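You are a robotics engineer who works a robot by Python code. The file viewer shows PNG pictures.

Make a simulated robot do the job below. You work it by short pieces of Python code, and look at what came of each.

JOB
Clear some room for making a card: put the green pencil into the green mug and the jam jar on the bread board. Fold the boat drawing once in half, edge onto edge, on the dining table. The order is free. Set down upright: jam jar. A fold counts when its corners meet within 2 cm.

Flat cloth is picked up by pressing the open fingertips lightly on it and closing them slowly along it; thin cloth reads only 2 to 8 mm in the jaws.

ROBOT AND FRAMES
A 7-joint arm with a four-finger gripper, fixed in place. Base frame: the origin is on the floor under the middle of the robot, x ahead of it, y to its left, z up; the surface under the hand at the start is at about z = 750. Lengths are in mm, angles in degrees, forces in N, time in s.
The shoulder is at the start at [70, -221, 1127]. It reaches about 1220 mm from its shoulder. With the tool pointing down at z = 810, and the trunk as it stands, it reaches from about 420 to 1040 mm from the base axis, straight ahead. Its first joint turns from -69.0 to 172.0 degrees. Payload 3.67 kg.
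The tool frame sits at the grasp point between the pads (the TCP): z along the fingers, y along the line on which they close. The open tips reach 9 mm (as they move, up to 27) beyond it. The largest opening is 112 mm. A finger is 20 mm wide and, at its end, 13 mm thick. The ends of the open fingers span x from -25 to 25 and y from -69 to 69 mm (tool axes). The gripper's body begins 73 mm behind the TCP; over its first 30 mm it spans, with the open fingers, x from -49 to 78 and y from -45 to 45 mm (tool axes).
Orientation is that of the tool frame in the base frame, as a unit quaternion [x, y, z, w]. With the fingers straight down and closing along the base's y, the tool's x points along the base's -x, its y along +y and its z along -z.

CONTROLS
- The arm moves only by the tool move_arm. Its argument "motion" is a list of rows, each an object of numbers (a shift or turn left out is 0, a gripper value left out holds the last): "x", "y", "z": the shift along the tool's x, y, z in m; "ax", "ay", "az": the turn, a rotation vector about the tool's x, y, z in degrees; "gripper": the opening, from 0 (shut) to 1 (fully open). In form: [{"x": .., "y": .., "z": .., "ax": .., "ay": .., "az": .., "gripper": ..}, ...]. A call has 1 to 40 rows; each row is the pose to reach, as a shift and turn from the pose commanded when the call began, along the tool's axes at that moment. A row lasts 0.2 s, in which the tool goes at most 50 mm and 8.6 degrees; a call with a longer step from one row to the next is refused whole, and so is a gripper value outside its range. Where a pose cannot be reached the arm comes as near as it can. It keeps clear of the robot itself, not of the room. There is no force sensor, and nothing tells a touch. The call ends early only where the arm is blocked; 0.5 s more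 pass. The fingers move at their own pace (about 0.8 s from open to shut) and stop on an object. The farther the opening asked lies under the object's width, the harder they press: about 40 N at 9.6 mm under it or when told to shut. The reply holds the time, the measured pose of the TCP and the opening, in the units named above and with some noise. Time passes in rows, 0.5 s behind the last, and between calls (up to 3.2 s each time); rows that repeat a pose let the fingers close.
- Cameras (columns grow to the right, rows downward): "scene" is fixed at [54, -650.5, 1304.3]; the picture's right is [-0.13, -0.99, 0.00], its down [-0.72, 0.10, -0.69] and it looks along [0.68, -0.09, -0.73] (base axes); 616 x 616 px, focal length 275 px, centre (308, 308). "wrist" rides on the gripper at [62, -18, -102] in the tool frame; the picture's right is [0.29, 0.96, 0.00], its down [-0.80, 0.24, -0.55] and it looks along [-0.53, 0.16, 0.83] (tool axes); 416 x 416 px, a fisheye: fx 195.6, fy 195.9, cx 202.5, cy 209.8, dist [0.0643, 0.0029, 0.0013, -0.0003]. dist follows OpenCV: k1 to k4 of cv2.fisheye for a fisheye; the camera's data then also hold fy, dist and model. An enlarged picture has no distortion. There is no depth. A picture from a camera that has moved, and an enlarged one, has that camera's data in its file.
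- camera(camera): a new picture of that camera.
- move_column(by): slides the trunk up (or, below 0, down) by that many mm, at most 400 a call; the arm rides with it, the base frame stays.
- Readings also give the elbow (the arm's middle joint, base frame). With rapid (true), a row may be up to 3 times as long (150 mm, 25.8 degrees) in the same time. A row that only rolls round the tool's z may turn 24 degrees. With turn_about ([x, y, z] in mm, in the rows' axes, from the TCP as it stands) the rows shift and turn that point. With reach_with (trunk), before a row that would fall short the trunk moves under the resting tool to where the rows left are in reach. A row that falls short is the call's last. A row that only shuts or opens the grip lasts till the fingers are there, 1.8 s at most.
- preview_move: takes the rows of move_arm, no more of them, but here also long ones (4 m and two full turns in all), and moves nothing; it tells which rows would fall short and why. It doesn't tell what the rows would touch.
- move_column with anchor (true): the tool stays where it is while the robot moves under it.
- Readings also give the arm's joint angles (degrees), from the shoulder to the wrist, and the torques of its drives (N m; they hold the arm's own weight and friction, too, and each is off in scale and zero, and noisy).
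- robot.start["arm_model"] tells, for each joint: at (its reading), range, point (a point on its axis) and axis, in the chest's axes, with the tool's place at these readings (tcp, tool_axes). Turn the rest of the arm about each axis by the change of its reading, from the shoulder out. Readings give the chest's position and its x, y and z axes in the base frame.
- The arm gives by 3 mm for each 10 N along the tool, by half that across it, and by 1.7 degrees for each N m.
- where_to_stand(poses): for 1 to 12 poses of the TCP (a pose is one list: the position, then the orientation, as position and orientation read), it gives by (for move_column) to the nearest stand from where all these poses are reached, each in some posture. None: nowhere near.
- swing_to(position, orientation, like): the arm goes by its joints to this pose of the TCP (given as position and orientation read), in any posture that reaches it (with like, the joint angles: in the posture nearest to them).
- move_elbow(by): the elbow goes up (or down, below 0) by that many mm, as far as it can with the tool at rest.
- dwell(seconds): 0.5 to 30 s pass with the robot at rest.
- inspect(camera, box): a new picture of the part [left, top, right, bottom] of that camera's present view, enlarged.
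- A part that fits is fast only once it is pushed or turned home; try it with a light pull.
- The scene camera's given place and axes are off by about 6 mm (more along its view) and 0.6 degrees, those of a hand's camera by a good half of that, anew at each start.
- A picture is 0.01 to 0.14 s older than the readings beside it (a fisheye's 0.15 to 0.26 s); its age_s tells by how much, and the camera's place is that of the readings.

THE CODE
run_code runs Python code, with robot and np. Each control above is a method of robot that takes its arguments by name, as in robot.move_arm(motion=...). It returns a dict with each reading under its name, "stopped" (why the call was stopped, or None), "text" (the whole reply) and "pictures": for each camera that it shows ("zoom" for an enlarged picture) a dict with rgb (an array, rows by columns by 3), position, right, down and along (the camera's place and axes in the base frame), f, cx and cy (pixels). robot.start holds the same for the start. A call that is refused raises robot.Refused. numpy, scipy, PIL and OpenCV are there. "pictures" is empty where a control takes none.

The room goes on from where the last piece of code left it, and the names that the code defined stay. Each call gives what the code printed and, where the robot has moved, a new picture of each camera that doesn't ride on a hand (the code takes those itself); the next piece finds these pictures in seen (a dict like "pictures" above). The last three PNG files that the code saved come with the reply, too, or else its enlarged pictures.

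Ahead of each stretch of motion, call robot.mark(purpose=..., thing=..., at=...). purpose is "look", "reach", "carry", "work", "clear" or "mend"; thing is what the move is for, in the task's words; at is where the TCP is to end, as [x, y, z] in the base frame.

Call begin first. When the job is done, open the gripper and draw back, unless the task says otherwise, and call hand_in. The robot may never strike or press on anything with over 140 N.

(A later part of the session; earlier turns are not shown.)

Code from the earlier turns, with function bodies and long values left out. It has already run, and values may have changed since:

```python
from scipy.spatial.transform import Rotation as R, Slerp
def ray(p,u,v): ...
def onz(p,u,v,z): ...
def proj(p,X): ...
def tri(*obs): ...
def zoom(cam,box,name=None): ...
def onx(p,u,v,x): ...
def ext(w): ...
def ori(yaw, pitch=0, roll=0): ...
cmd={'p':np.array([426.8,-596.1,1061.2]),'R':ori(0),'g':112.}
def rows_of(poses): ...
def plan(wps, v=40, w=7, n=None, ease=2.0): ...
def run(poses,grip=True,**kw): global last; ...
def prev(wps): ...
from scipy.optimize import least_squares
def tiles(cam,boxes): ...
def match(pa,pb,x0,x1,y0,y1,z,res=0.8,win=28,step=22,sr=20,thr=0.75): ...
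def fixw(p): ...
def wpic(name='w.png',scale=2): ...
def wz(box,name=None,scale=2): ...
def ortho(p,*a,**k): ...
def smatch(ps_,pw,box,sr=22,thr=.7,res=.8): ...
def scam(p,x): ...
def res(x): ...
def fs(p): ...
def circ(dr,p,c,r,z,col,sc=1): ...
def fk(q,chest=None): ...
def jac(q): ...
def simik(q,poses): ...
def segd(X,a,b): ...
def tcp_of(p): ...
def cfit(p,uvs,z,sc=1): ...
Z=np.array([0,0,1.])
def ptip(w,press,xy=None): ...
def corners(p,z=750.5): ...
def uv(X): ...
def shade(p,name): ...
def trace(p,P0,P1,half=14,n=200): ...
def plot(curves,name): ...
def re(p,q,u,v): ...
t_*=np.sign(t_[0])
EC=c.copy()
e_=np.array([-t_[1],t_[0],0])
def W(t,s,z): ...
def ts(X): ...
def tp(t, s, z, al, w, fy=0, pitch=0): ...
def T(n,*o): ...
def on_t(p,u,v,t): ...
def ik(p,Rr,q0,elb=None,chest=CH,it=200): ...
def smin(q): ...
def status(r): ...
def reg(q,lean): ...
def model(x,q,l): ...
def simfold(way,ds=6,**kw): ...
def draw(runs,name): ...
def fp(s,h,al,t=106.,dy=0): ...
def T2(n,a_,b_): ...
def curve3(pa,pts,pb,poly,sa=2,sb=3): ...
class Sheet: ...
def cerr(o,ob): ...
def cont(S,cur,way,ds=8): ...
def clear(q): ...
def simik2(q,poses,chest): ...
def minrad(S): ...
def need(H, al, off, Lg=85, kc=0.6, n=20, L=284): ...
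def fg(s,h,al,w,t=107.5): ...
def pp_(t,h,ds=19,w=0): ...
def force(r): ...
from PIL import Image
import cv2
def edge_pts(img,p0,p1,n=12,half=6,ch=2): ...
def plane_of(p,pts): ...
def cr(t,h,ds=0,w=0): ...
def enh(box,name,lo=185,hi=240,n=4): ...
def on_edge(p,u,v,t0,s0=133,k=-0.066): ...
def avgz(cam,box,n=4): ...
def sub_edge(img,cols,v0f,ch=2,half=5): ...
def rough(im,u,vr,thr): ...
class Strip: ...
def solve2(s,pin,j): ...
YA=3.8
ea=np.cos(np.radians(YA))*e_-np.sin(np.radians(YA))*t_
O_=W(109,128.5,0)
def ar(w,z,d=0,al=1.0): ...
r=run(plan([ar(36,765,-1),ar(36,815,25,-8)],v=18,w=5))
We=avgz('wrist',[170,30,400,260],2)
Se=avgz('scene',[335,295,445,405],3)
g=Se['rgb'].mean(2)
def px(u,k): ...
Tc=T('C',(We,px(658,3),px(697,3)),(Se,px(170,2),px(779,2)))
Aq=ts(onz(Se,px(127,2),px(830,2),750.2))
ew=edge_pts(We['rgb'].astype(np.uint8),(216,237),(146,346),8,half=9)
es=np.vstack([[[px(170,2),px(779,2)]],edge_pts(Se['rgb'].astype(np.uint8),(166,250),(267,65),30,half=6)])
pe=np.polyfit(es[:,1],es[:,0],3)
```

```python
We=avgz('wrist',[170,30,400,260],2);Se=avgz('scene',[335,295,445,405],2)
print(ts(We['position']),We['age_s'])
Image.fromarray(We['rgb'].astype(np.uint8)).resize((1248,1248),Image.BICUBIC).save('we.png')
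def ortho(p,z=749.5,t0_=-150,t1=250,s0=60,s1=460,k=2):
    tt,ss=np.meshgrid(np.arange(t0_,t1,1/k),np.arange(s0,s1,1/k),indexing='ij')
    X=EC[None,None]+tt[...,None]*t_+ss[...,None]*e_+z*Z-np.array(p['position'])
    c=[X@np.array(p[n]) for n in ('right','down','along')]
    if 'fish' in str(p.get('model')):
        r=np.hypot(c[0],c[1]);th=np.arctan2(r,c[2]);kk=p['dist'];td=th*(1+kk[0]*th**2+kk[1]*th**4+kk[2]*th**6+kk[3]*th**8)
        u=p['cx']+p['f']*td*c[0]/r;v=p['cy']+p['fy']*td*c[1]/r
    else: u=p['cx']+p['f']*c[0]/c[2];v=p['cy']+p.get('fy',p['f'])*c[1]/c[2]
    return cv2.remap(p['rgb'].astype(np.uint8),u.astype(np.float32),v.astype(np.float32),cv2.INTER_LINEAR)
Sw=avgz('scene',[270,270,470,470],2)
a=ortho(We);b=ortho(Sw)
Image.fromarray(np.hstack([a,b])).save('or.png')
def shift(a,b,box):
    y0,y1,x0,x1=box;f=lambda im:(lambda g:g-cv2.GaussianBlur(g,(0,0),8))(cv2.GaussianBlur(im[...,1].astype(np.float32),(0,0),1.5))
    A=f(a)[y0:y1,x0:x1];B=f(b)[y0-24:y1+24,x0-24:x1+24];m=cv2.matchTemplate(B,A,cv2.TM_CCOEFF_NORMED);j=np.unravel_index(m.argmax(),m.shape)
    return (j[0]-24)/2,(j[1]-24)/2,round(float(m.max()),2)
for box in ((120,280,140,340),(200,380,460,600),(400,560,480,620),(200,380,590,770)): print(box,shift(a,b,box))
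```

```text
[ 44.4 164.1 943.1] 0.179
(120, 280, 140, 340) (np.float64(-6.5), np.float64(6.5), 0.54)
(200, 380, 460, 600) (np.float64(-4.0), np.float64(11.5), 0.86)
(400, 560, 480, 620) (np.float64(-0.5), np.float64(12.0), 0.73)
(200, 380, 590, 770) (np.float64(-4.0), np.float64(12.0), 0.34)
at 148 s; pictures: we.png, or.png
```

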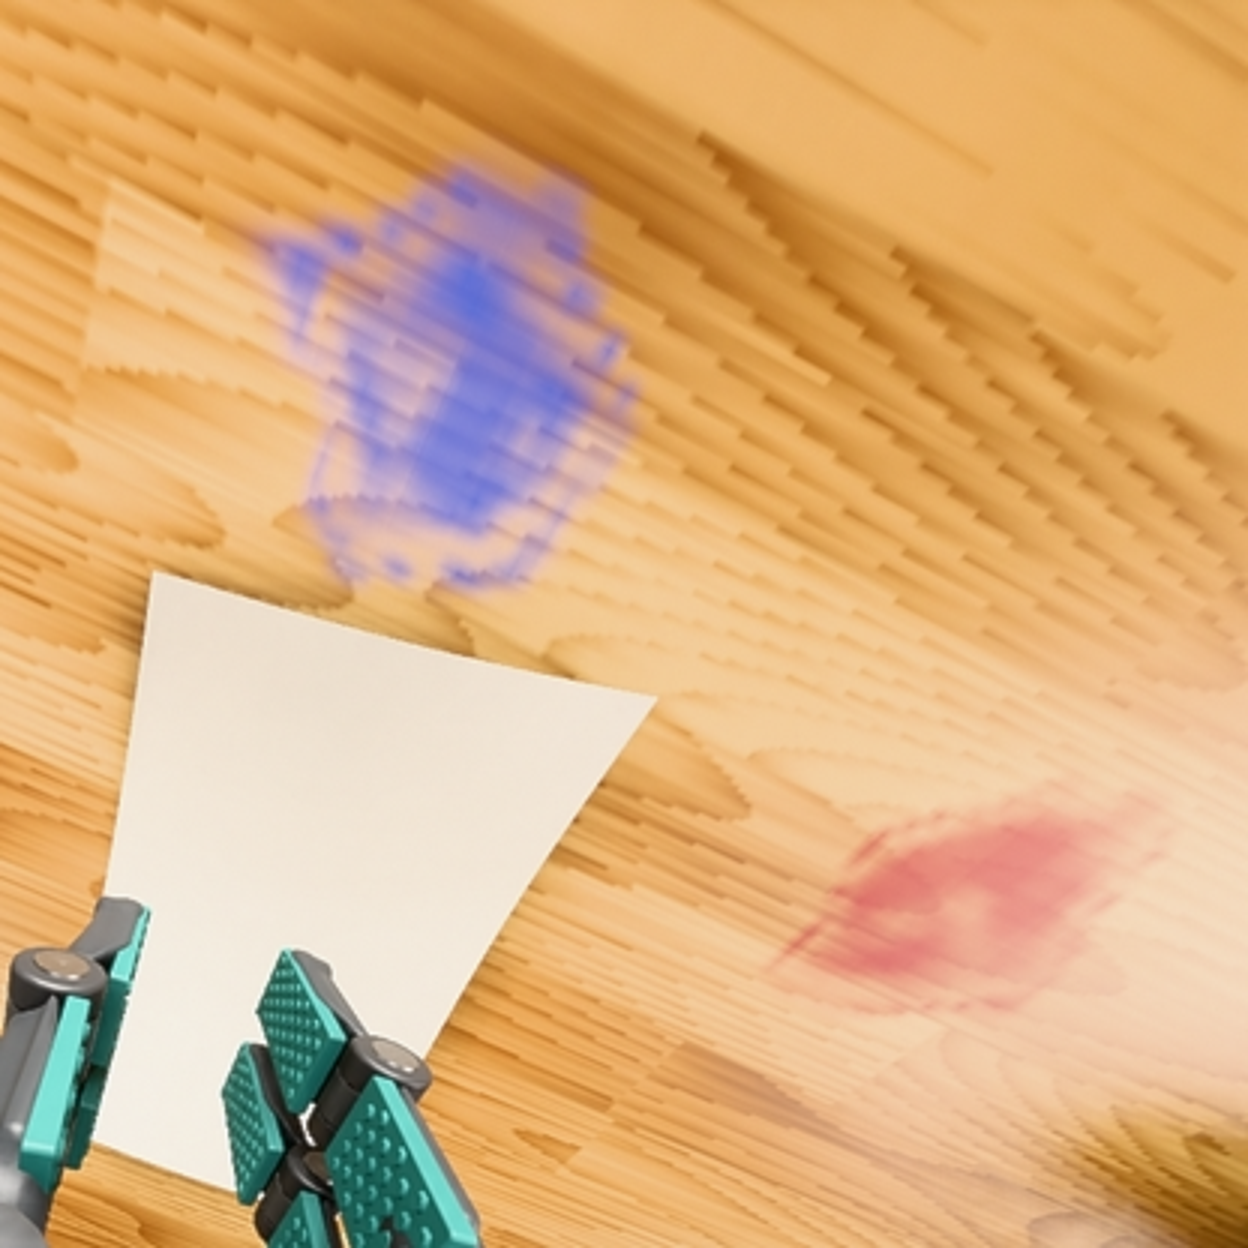

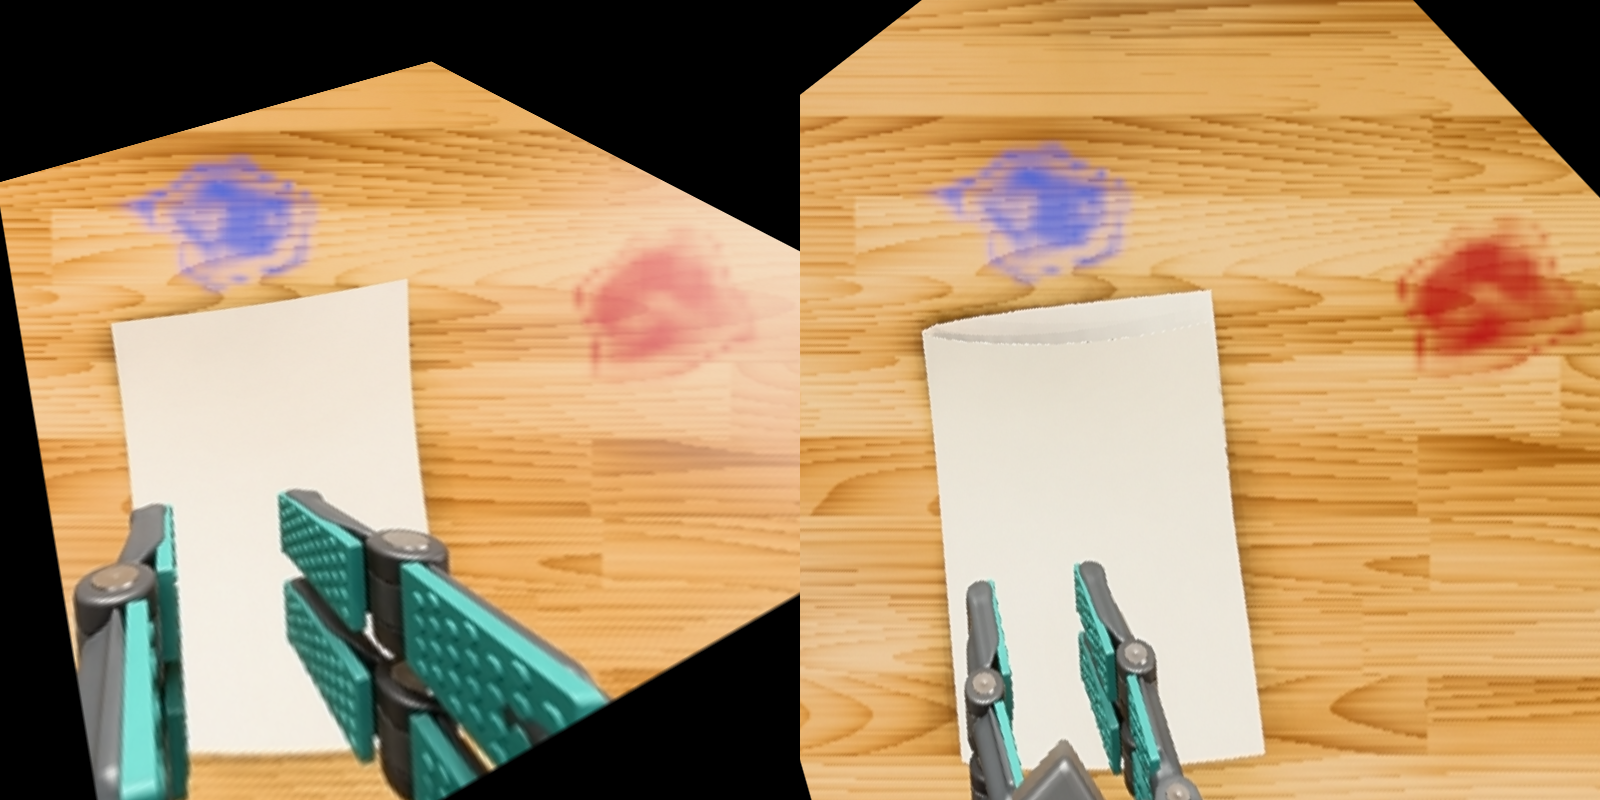

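```python
def regw(p,Sw,z=749.5,rng=(-150,330,20,480),verbose=True):
    # fit the wrist picture's place to the table's grain as the scene camera sees it
    t0_,t1,s0,s1=rng;p=dict(p)
    f=lambda im:(lambda g:g-cv2.GaussianBlur(g,(0,0),8))(cv2.GaussianBlur(im[...,1].astype(np.float32),(0,0),2.0))
    b=ortho(Sw,z,t0_,t1,s0,s1);B=f(b)
    def ok(im):
        im=im.astype(np.float32);m=(im[...,0]>120)&((im[...,0]-im[...,2]>45)|(im[...,2]-im[...,1]>15));return cv2.erode(cv2.morphologyEx(m.astype(np.uint8),cv2.MORPH_CLOSE,np.ones((13,13))),np.ones((13,13)))>0
    mb=ok(b)
    for it,m_ in enumerate((30,10,6)):
        a=ortho(p,z,t0_,t1,s0,s1);A=f(a);ma=ok(a);O=[];n=80
        for y in range(m_,A.shape[0]-n-m_,30):
            for x in range(m_,A.shape[1]-n-m_,30):
                if ma[y:y+n,x:x+n].mean()<.97 or mb[y:y+n,x:x+n].mean()<.97: continue
                m=cv2.matchTemplate(B[y-m_:y+n+m_,x-m_:x+n+m_],A[y:y+n,x:x+n],cv2.TM_CCOEFF_NORMED);j=np.unravel_index(m.argmax(),m.shape)
                if m.max()<.65 or min(j)==0 or max(j)==2*m_: continue
                cy=m[j[0]-1,j[1]]+m[j[0]+1,j[1]]-2*m[j];cx=m[j[0],j[1]-1]+m[j[0],j[1]+1]-2*m[j]
                dy=j[0]-m_-(m[j[0]+1,j[1]]-m[j[0]-1,j[1]])/2/cy;dx=j[1]-m_-(m[j[0],j[1]+1]-m[j[0],j[1]-1])/2/cx
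                X0=W(t0_+(y+n/2)/2,s0+(x+n/2)/2,z);O.append((X0,X0+dy/2*t_+dx/2*e_,min(1,np.sqrt(-cy/.02)),min(1,np.sqrt(-cx/.02))))
        o=np.array(p['position']);D=np.array([q[0]-o for q in O]);Y=np.array([q[1] for q in O]);wt=np.array([q[2:] for q in O])
        def res(x):
            d=R.from_rotvec(x[3:]/200).apply(D);oo=o+x[:3];X=oo+d*((z-oo[2])/d[:,2])[:,None]-Y
            return np.r_[(X@t_)*wt[:,0],(X@e_)*wt[:,1],x[3:]*.5]
        s=least_squares(res,np.zeros(6),loss='soft_l1',f_scale=.5);Q=R.from_rotvec(s.x[3:]/200)
        p['position']=o+s.x[:3]
        for k in ('right','down','along'): p[k]=Q.apply(p[k])
        if verbose: print(len(O),s.x.round(1),np.median(np.abs(s.fun)).round(2))
    return p
Sw=avgz('scene',[270,260,480,470],3)
We2=regw(We,Sw)
Tc=T('C',(We2,px(658,3),px(697,3)),(Se,px(170,2),px(779,2)))
Tk=T('crease near',(We2,px(153,3),px(571,3)),(Se,px(836,2),px(1169,2)))
print('A',Aq,np.linalg.norm(ts(Tc)-Aq))
for u,v in ew:
    best=min(((tri((We2,u,v),(Se,np.polyval(pe,y),y))) for y in np.arange(62,390,2.)),key=lambda z:z[1][0])
    print(ts(best[0]).round(1),best[1])
```

```text
143 [ 2.4  8.   9.1 -2.4  0.2  0.4] 0.12
183 [-0.4  0.1 -0.2 -0.  -0.4 -0. ] 0.04
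178 [ 0.  0.  0. -0.  0.  0.] 0.04
C [ -7.2 257.  780.3] [0.2, 0.2]
crease near [  9.5 121.1 759.9] [0.2, 0.2]
A [ -5.1 264.5 750.2] 31.07924060104447
[ -3.6 256.7 782. ] [0.1, 0.1]
[  6.3 258.2 779.8] [0.1, 0.1]
[ 17.2 260.2 776.2] [0.0, 0.0]
[ 29.9 262.1 773.7] [0.0, 0.0]
[ 44.2 264.4 771. ] [0.1, 0.1]
[ 60.6 266.8 769.2] [0.1, 0.1]
[ 78.7 268.9 770.4] [0.2, 0.2]
[ 99.3 272.  769.6] [0.0, 0.0]
at 148 s; pictures: 378_zoom.png, 379_zoom.png, 380_zoom.png
```

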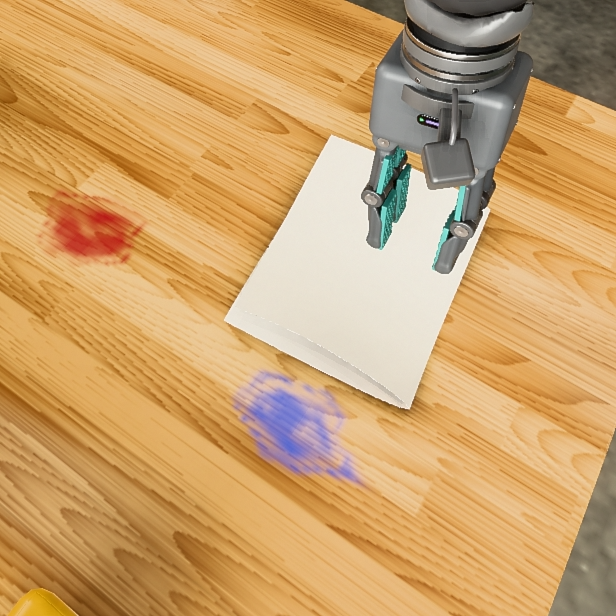

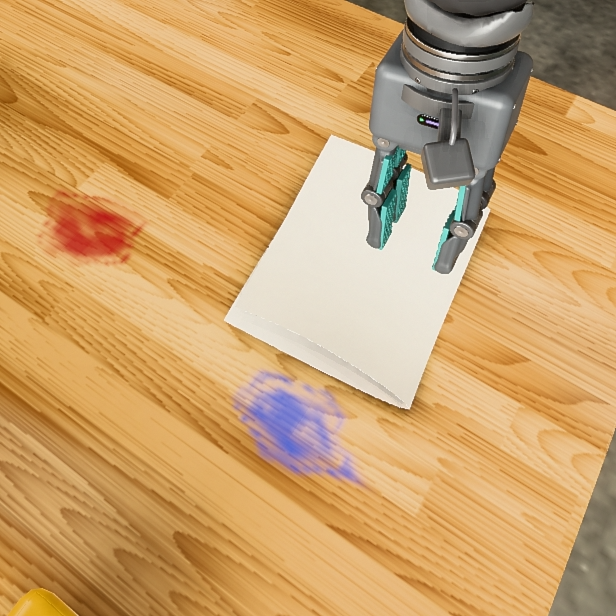

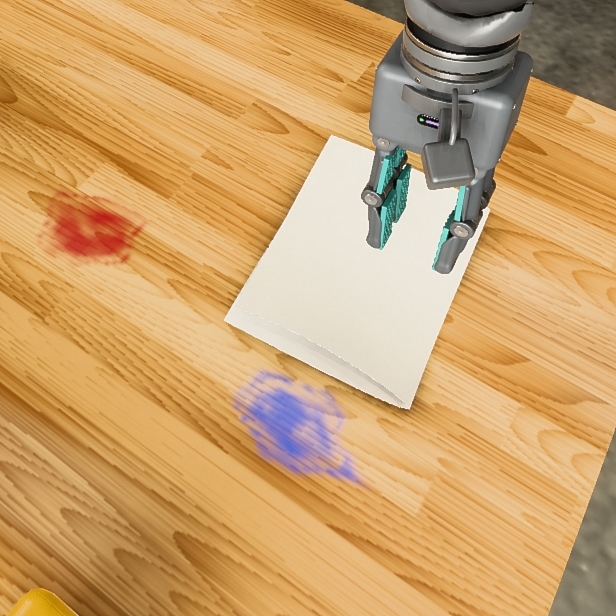

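```python
E9=enh([388,379,412,403],'e3.png',170,240)
E10=enh([342,337,417,412],'e1.png',200,240)
```

```text
at 148 s; pictures: e3.png, e1.png
```

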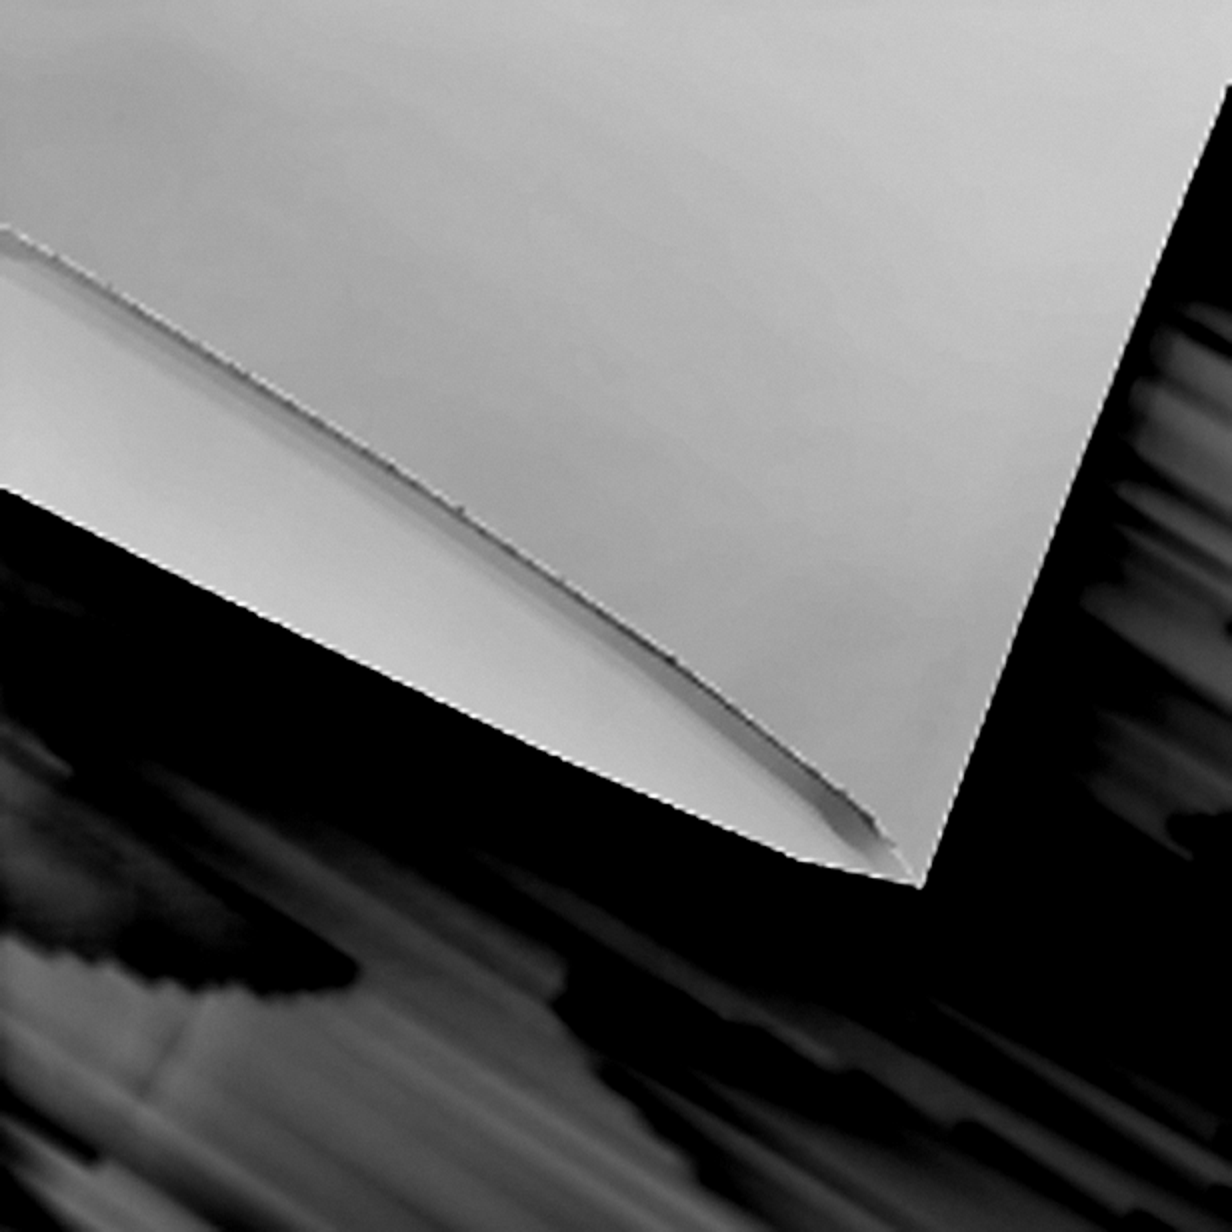

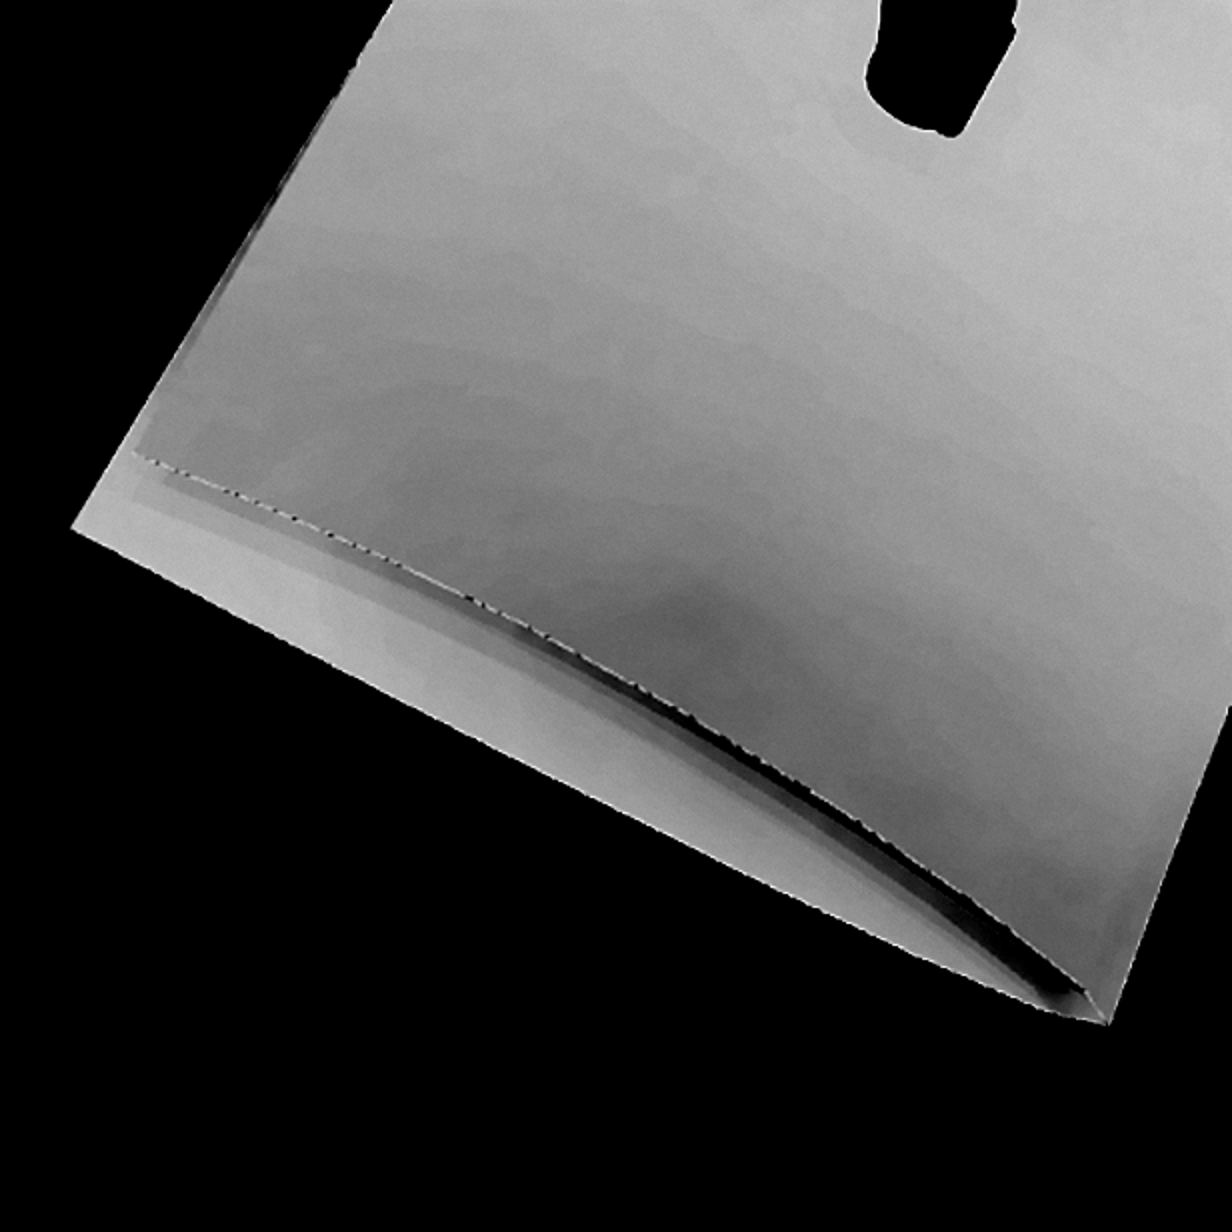

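```python
r=robot.dwell(seconds=3);last=r;status(r)
E11=enh([342,337,417,412],'e1.png',200,240,n=2)
W10=wpic('w.png')
```

```text
t 150.6 err [0.  2.4 2.8] [-0.1  0.1 -0.1] chest [-0.4, -4.8, 1127.8] q [141.8, 38.9, -53.8, 91.0, 7.5, -34.9, -26.4]
at 151 s; pictures: scene, e1.png, w.png
```

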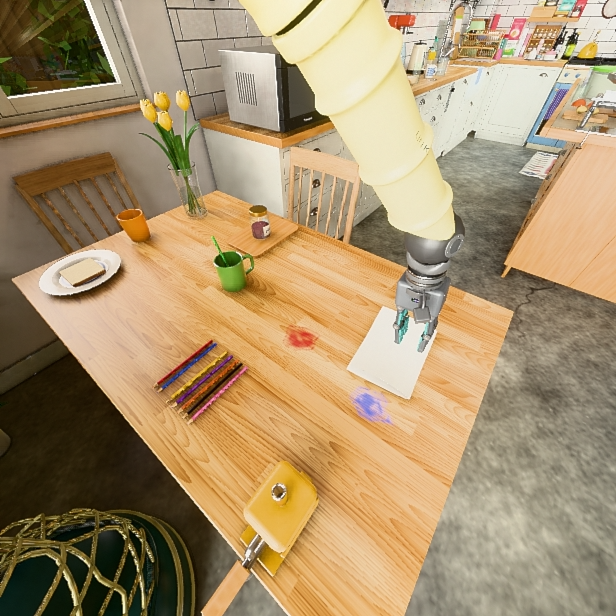

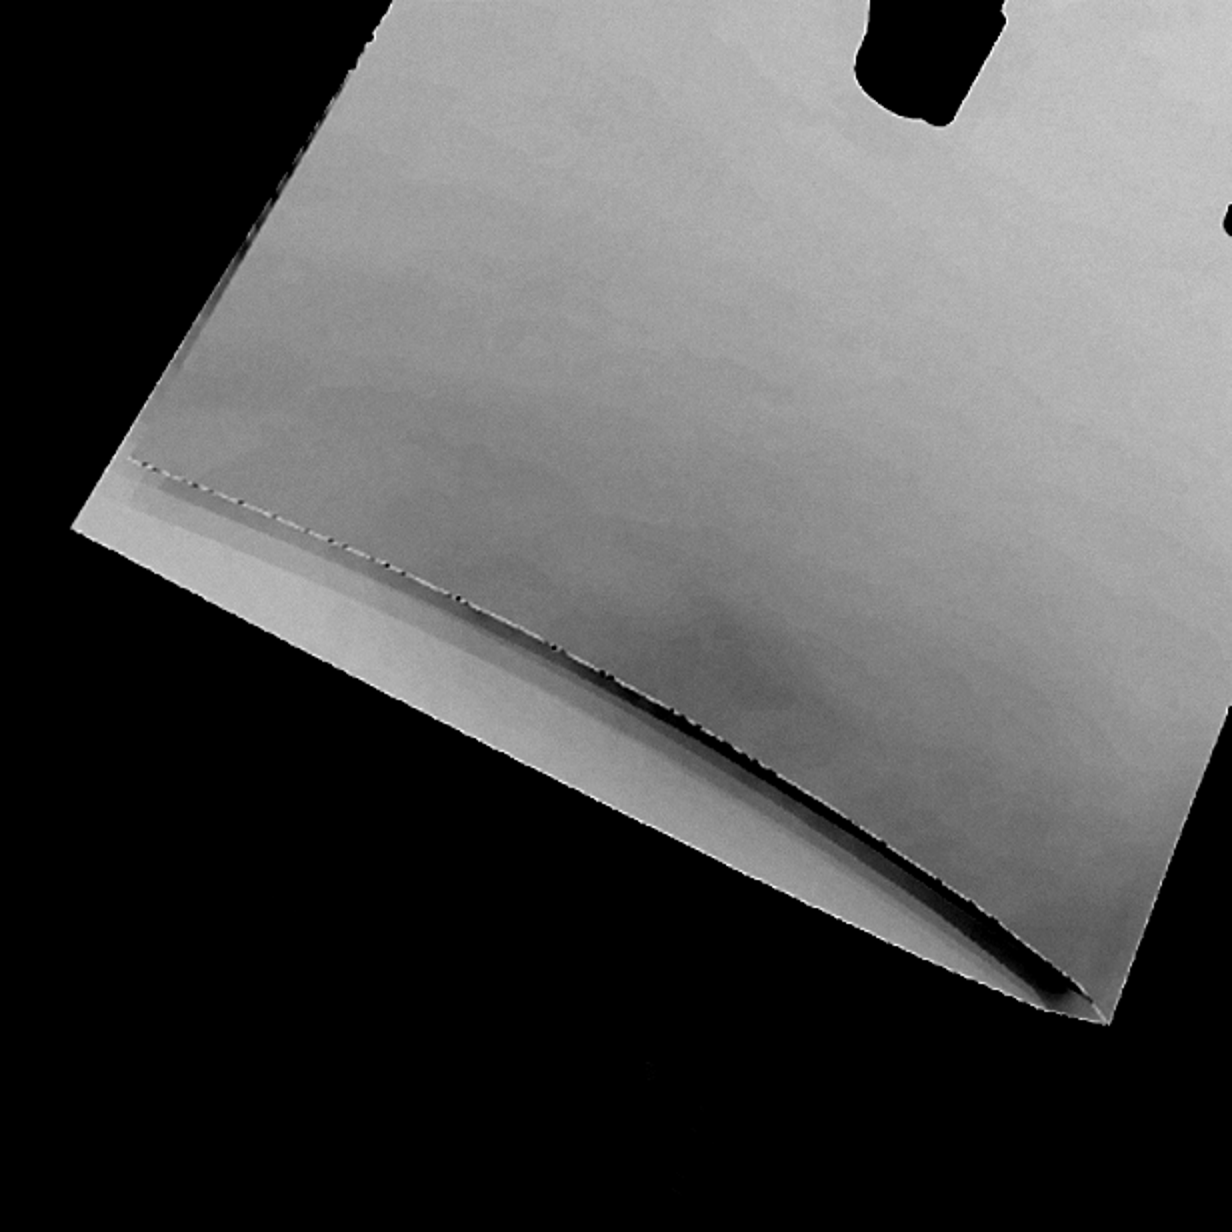

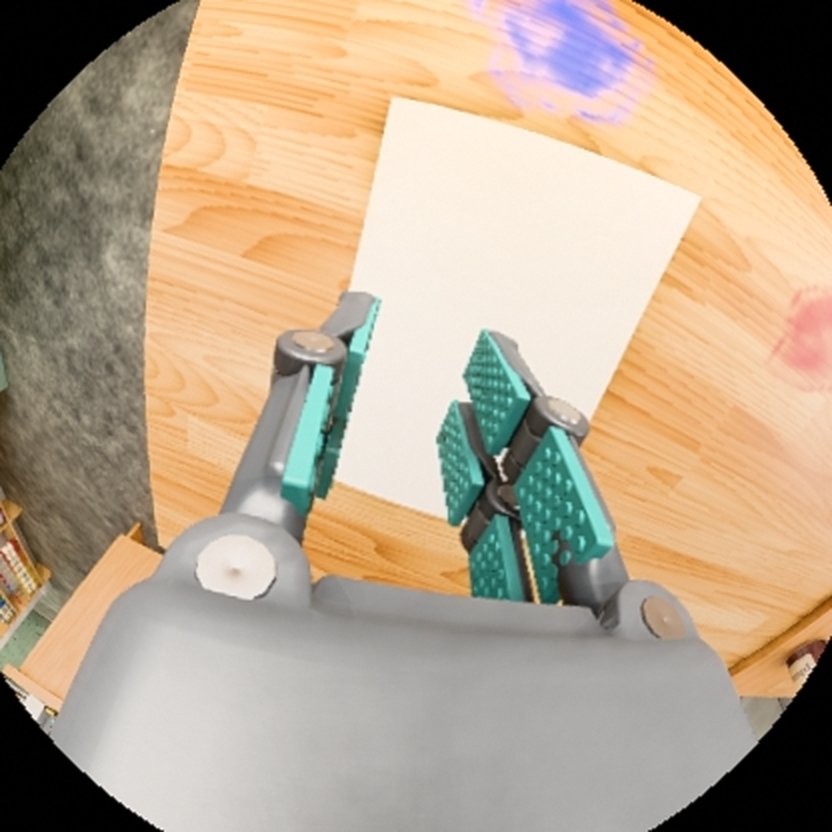

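```python
def setsheet(K0,ang,trel,back=12):
    global YA,ea,O_
    YA=ang;a=np.radians(ang);ea=np.cos(a)*e_-np.sin(a)*t_;ta=np.cos(a)*t_+np.sin(a)*e_
    O_=W(K0[0],K0[1],0)+trel*ta-back*ea
setsheet((9.5,121.1),5.6,45)
robot.mark(purpose='reach',thing='boat drawing (top half at the crease)',at=[float(x) for x in ar(74,751,0)[0]])
P=plan([ar(74,785),ar(74,751)],v=18,w=5)
P=[(p,Rr,74) for p,Rr,g in P]
r=run(P)
status(r);print(ts(r['position']),ts(cmd['p']),force(r))
S5=fs(zoom('scene',[320,290,470,440],'s2.png'))
W5=wpic('w.png')
```

```text
t 152.9 pos [335.1, -900.4, 773.3] err [-0.5 -0.6  0.2] [-0.   0.   0.2] open 74.5 stopped None
  q [150.5, 48.1, -56.1, 95.2, 6.6, -30.3, -34.6] tau [20.5, -40.35, -2.25, -11.16, 0.39, 0.08, -0.09] elbow [245.7, -629.1, 1400.1]
t 152.9 err [-0.5 -0.6  0.2] [-0.   0.   0.2] chest [0.3, -14.5, 1129.6] q [150.5, 48.1, -56.1, 95.2, 6.6, -30.3, -34.6]
[ 51.9 149.2 773.3] [ 51.9 150.  773.1] [-0.2  0.6  2.7]
at 153 s; pictures: scene, s2.png, w.png
```

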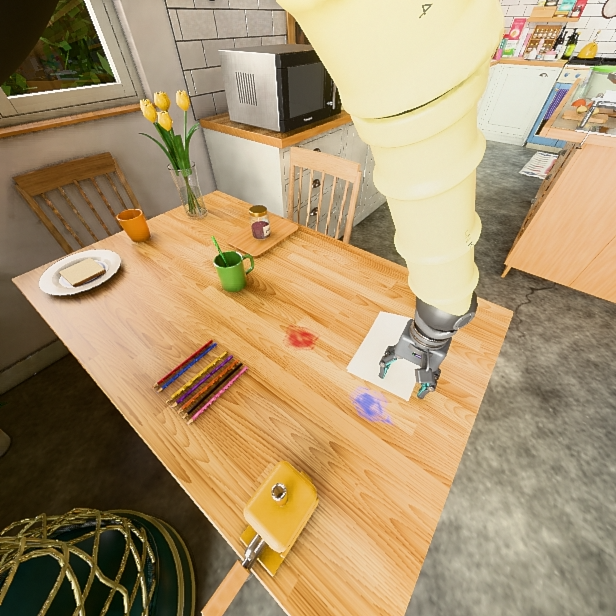

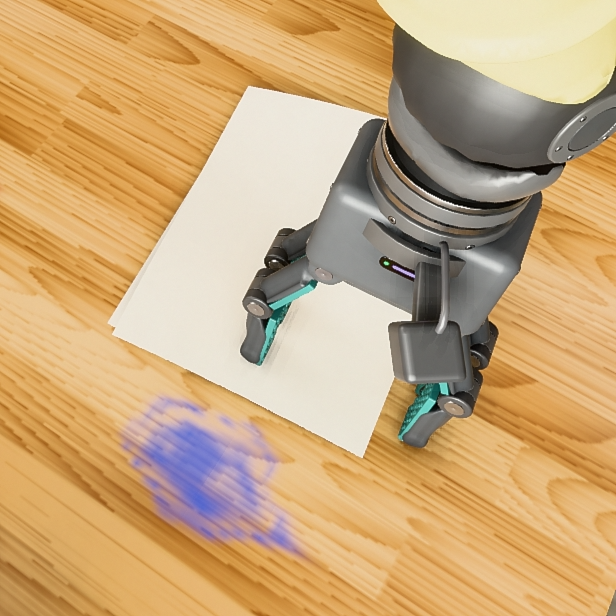

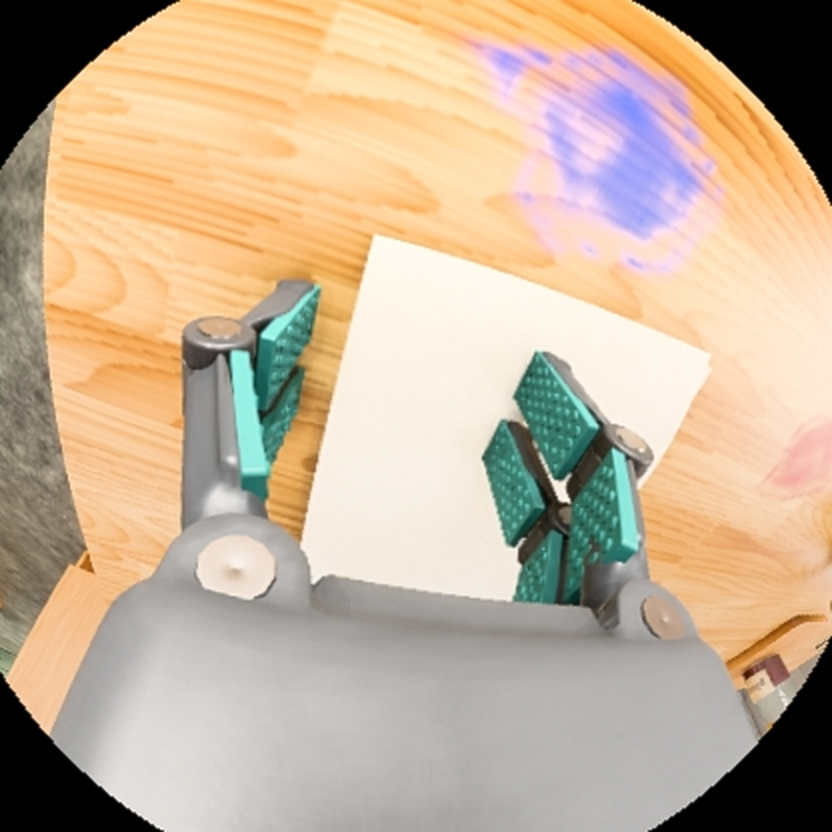

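```python
robot.mark(purpose='work',thing='boat drawing (top half at the crease)',at=[float(x) for x in ar(34,747.5,1)[0]])
ws=np.arange(70,33,-4.)
r=run([ar(w,np.interp(w,[34,54,74],[747.5,748.5,751]),np.interp(w,[34,62,74],[1,2,0])) for w in ws])
status(r);print(ts(r['position']),ts(cmd['p']),force(r))
S6=fs(zoom('scene',[320,290,470,440],'s2.png'))
W6=wpic('w.png')
```

```text
t 155.7 pos [323.0, -915.4, 778.4] err [-0.5 -0.8  4.2] [ 0.3 -0.2 -0.2] open 32.9 stopped None
  q [150.9, 50.6, -57.0, 91.5, 6.3, -33.1, -35.6] tau [17.46, -37.98, -2.37, -9.88, 0.38, 0.44, -0.19] elbow [235.6, -643.2, 1386.2]
t 155.7 err [-0.5 -0.8  4.2] [ 0.3 -0.2 -0.2] chest [-0.2, 0.1, 1127.4] q [150.9, 50.6, -57.0, 91.5, 6.3, -33.1, -35.6]
[ 53.9 130.  778.4] [ 53.7 131.  774.2] [0.2 0.9 9.1]
at 156 s; pictures: scene, s2.png, w.png
```

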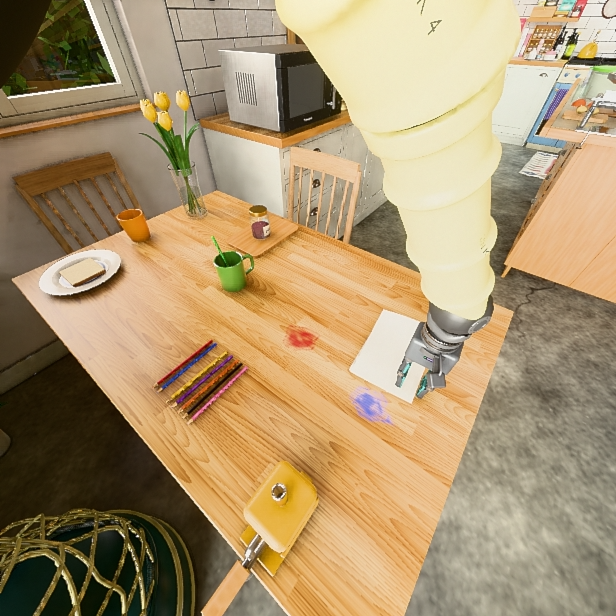

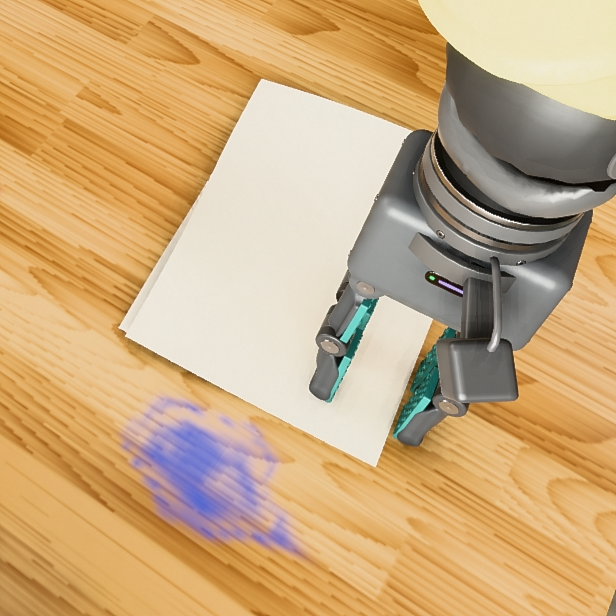

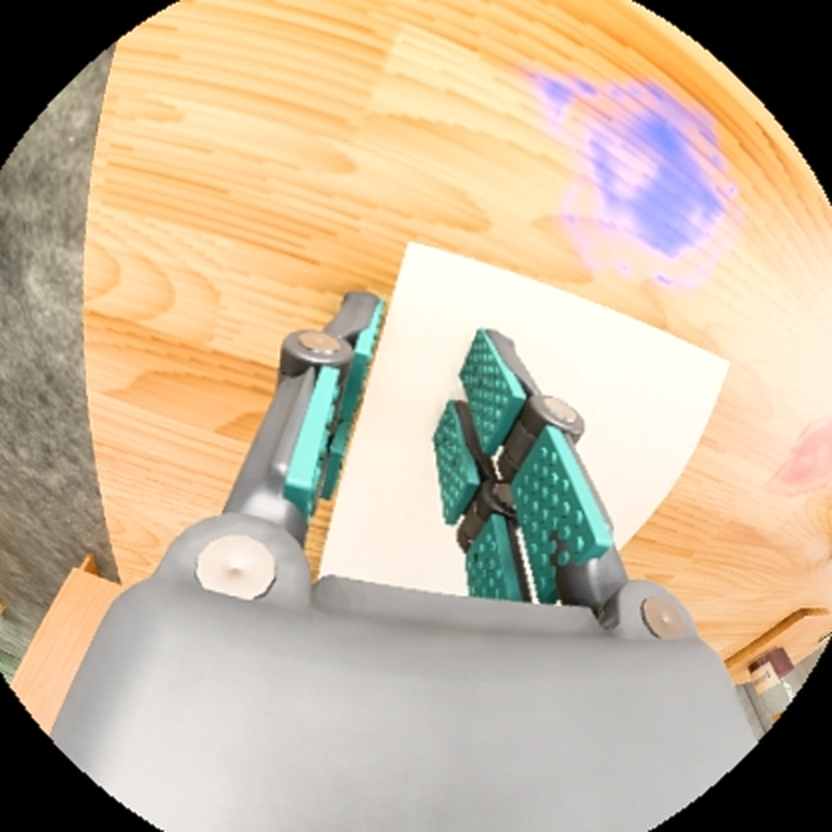

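```python
p1=ar(34,762,0)
setsheet((9.5,121.1),5.6,100)
robot.mark(purpose='clear',thing='boat drawing',at=[float(x) for x in ar(74,812,0)[0]])
r=run(plan([p1,ar(74,812,0)],v=22,w=5))
status(r);print(ts(r['position']),ts(cmd['p']),force(r))
def look(nm=''):
    global We,Se,Sw,We2
    We=avgz('wrist',[170,20,400,250],2);Se=avgz('scene',[340,298,450,408],3);Sw=avgz('scene',[270,260,480,470],2)
    We2=regw(We,Sw)
    Image.fromarray(We['rgb'].astype(np.uint8)).resize((1248,1248),Image.BICUBIC).save('we.png')
    g=Se['rgb'].mean(2);Image.fromarray(np.clip((g-200)/45*255,0,255).astype(np.uint8)).resize((1232,1232),Image.BICUBIC).save('se.png')
look()
```

```text
t 158.6 pos [378.2, -935.0, 835.1] err [ 0.  -0.3  1. ] [-0.1  0.1 -0.1] open 74.4 stopped None
  q [149.6, 45.3, -55.1, 88.3, 6.8, -39.1, -32.1] tau [22.14, -41.66, -1.65, -12.9, 0.3, 0.1, -0.07] elbow [262.0, -611.2, 1412.2]
t 158.6 err [ 0.  -0.3  1. ] [-0.1  0.1 -0.1] chest [-0.4, -13.7, 1128.7] q [149.6, 45.3, -55.1, 88.3, 6.8, -39.1, -32.1]
[106.9 155.1 835.1] [106.6 155.4 834.1] [-0.5 -0.7  1.2]
162 [ 0.6  2.1  1.4 -0.6 -0.6  0. ] 0.07
178 [-0.1  0.1 -0.  -0.1 -0.1 -0. ] 0.06
173 [ 0.   0.1  0.  -0.1 -0.   0. ] 0.06
at 159 s; pictures: scene, we.png, se.png
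```

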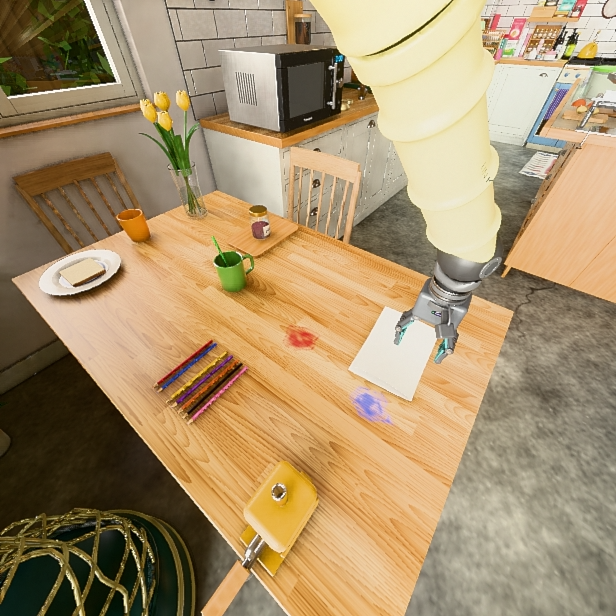

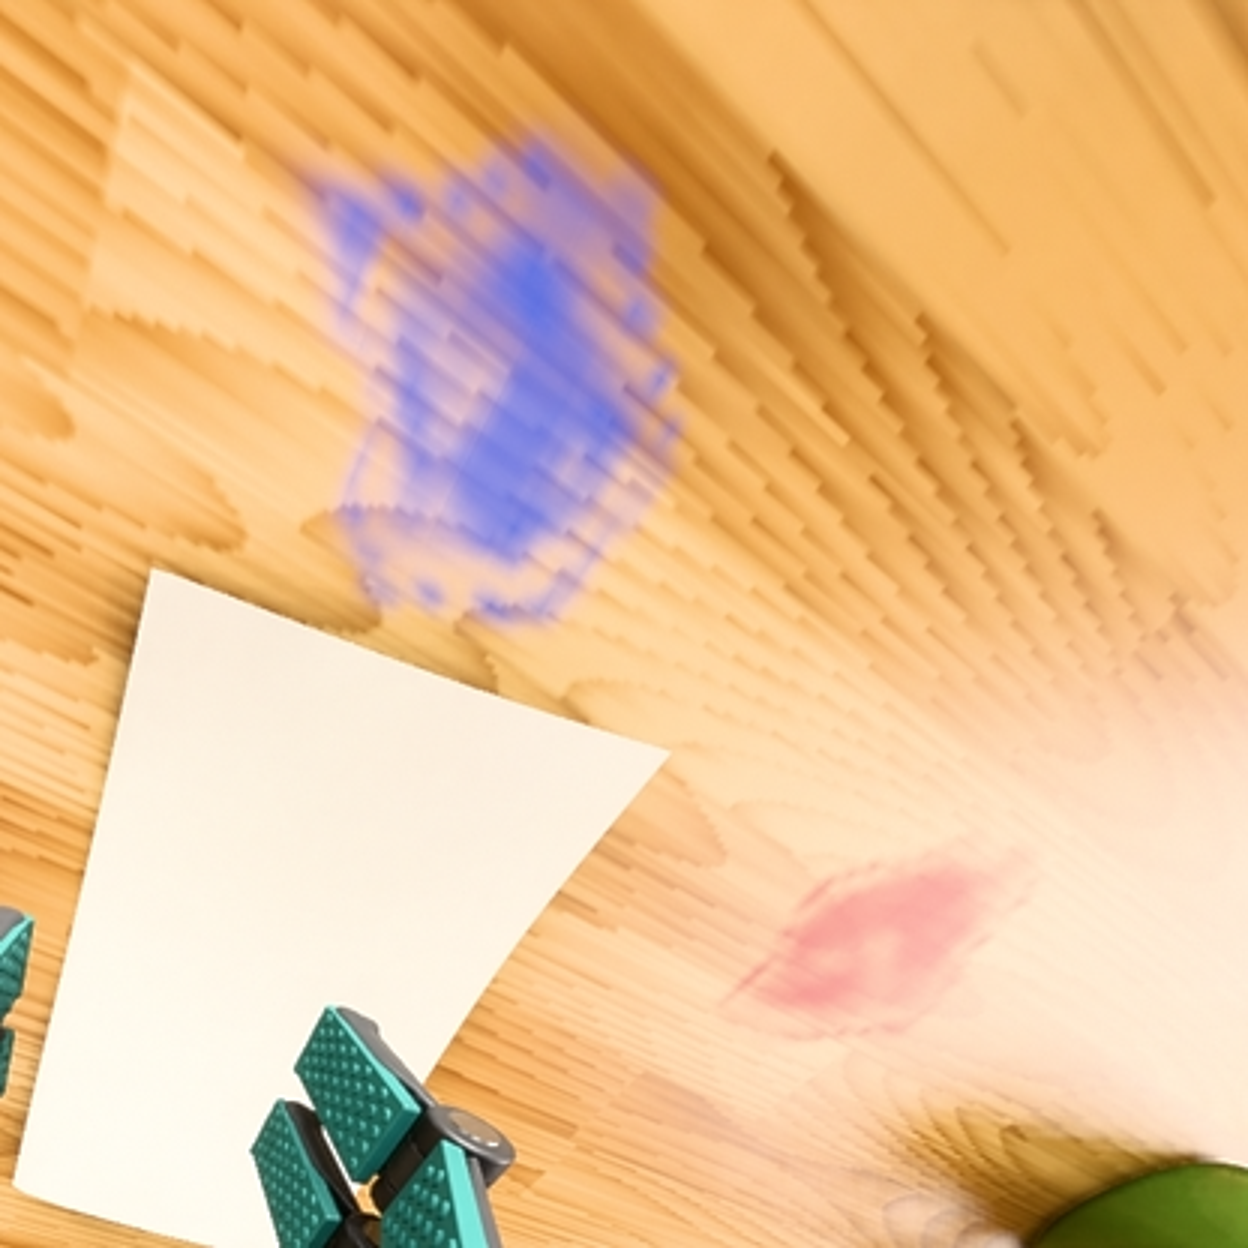

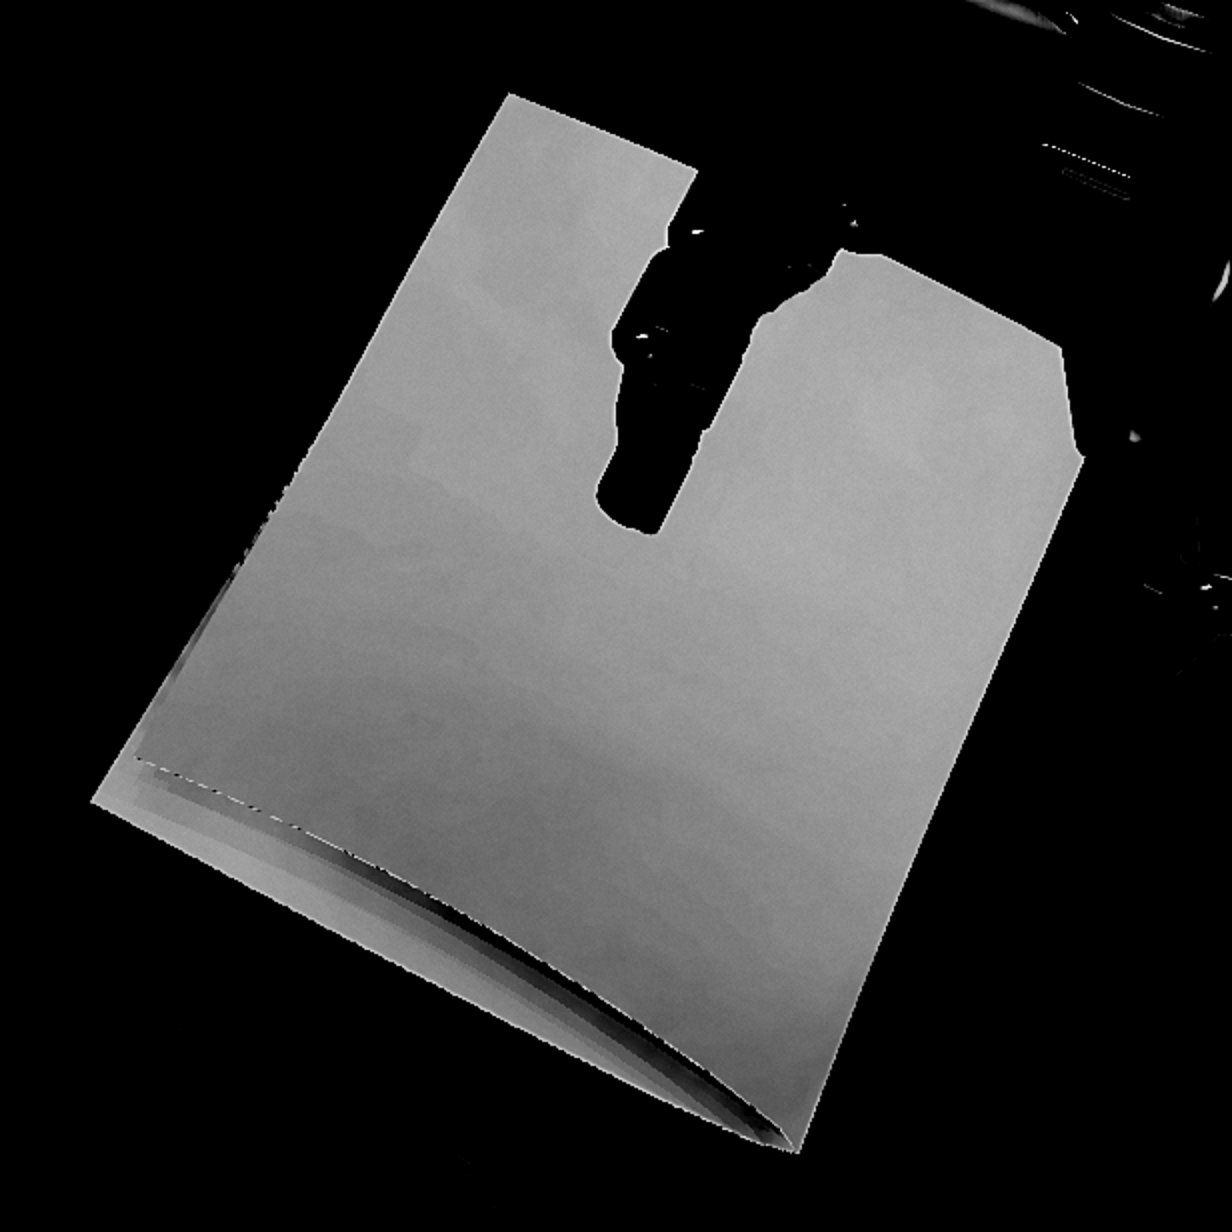

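```python
def meas(Cw,Cs,Kw,Ks,As,Ds,Ew,Dw=None):
    Tc=T('C',(We2,px(Cw[0],3),px(Cw[1],3)),(Se,px(Cs[0],2),px(Cs[1],2)))
    Tk=T('crease near',(We2,px(Kw[0],3),px(Kw[1],3)),(Se,px(Ks[0],2),px(Ks[1],2)))
    Aq=ts(onz(Se,px(As[0],2),px(As[1],2),750.2));print('A',Aq,'gape',ts(Tc)-Aq,np.linalg.norm(ts(Tc)-Aq).round(1))
    c=np.array(Cw)/3;e=np.array(Ew)/3
    ew=edge_pts(We['rgb'].astype(np.uint8),c+(e-c)*.05,e,7,half=9)
    c=np.array(Cs)/2;d=np.array(Ds)/2
    es=np.vstack([[c],edge_pts(Se['rgb'].astype(np.uint8),c+(d-c)*.45,c+(d-c)*.99,20,half=6)]);pe=np.polyfit(es[:,1],es[:,0],3)
    for u,v in ew:
        best=min(((tri((We2,u,v),(Se,np.polyval(pe,y),y))) for y in np.arange(d[1],c[1],1.)),key=lambda z:z[1][0])
        print('  edge',ts(best[0]).round(1),best[1])
    for z in (760,770,780): print('D at',z,ts(onz(Se,px(Ds[0],2),px(Ds[1],2),z)).round(1))
    return ts(Tc),ts(Tk),Aq
_=meas((670,752),(135,757),(151,568),(799,1153),(91,801),(510,93),(436,1066))
print('crease far',ts(onz(We2,px(14,3),px(1186,3),757)))
```

```text
C [ -6.1 252.7 778.9] [0.3, 0.3]
crease near [  9.7 116.7 758. ] [0.1, 0.1]
A [ -3.5 260.7 750.2] gape [-2.6 -8.  28.7] 30.0
  edge [ -2.2 252.6 779.8] [0.1, 0.1]
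  edge [  9.  254.2 777.2] [0.1, 0.1]
  edge [ 21.6 256.1 774.4] [0.0, 0.0]
  edge [ 36.3 258.2 772.4] [0.1, 0.1]
  edge [ 52.9 260.5 770.6] [0.1, 0.1]
  edge [ 71.9 263.2 769.7] [0.0, 0.0]
  edge [ 93.3 265.9 770.5] [0.0, 0.0]
D at 760 [219.3 282.6 760. ]
D at 770 [209.5 279.9 770. ]
D at 780 [199.6 277.1 780. ]
crease far [225.  136.1 757. ]
at 159 s; pictures: none, as the robot has not moved
```

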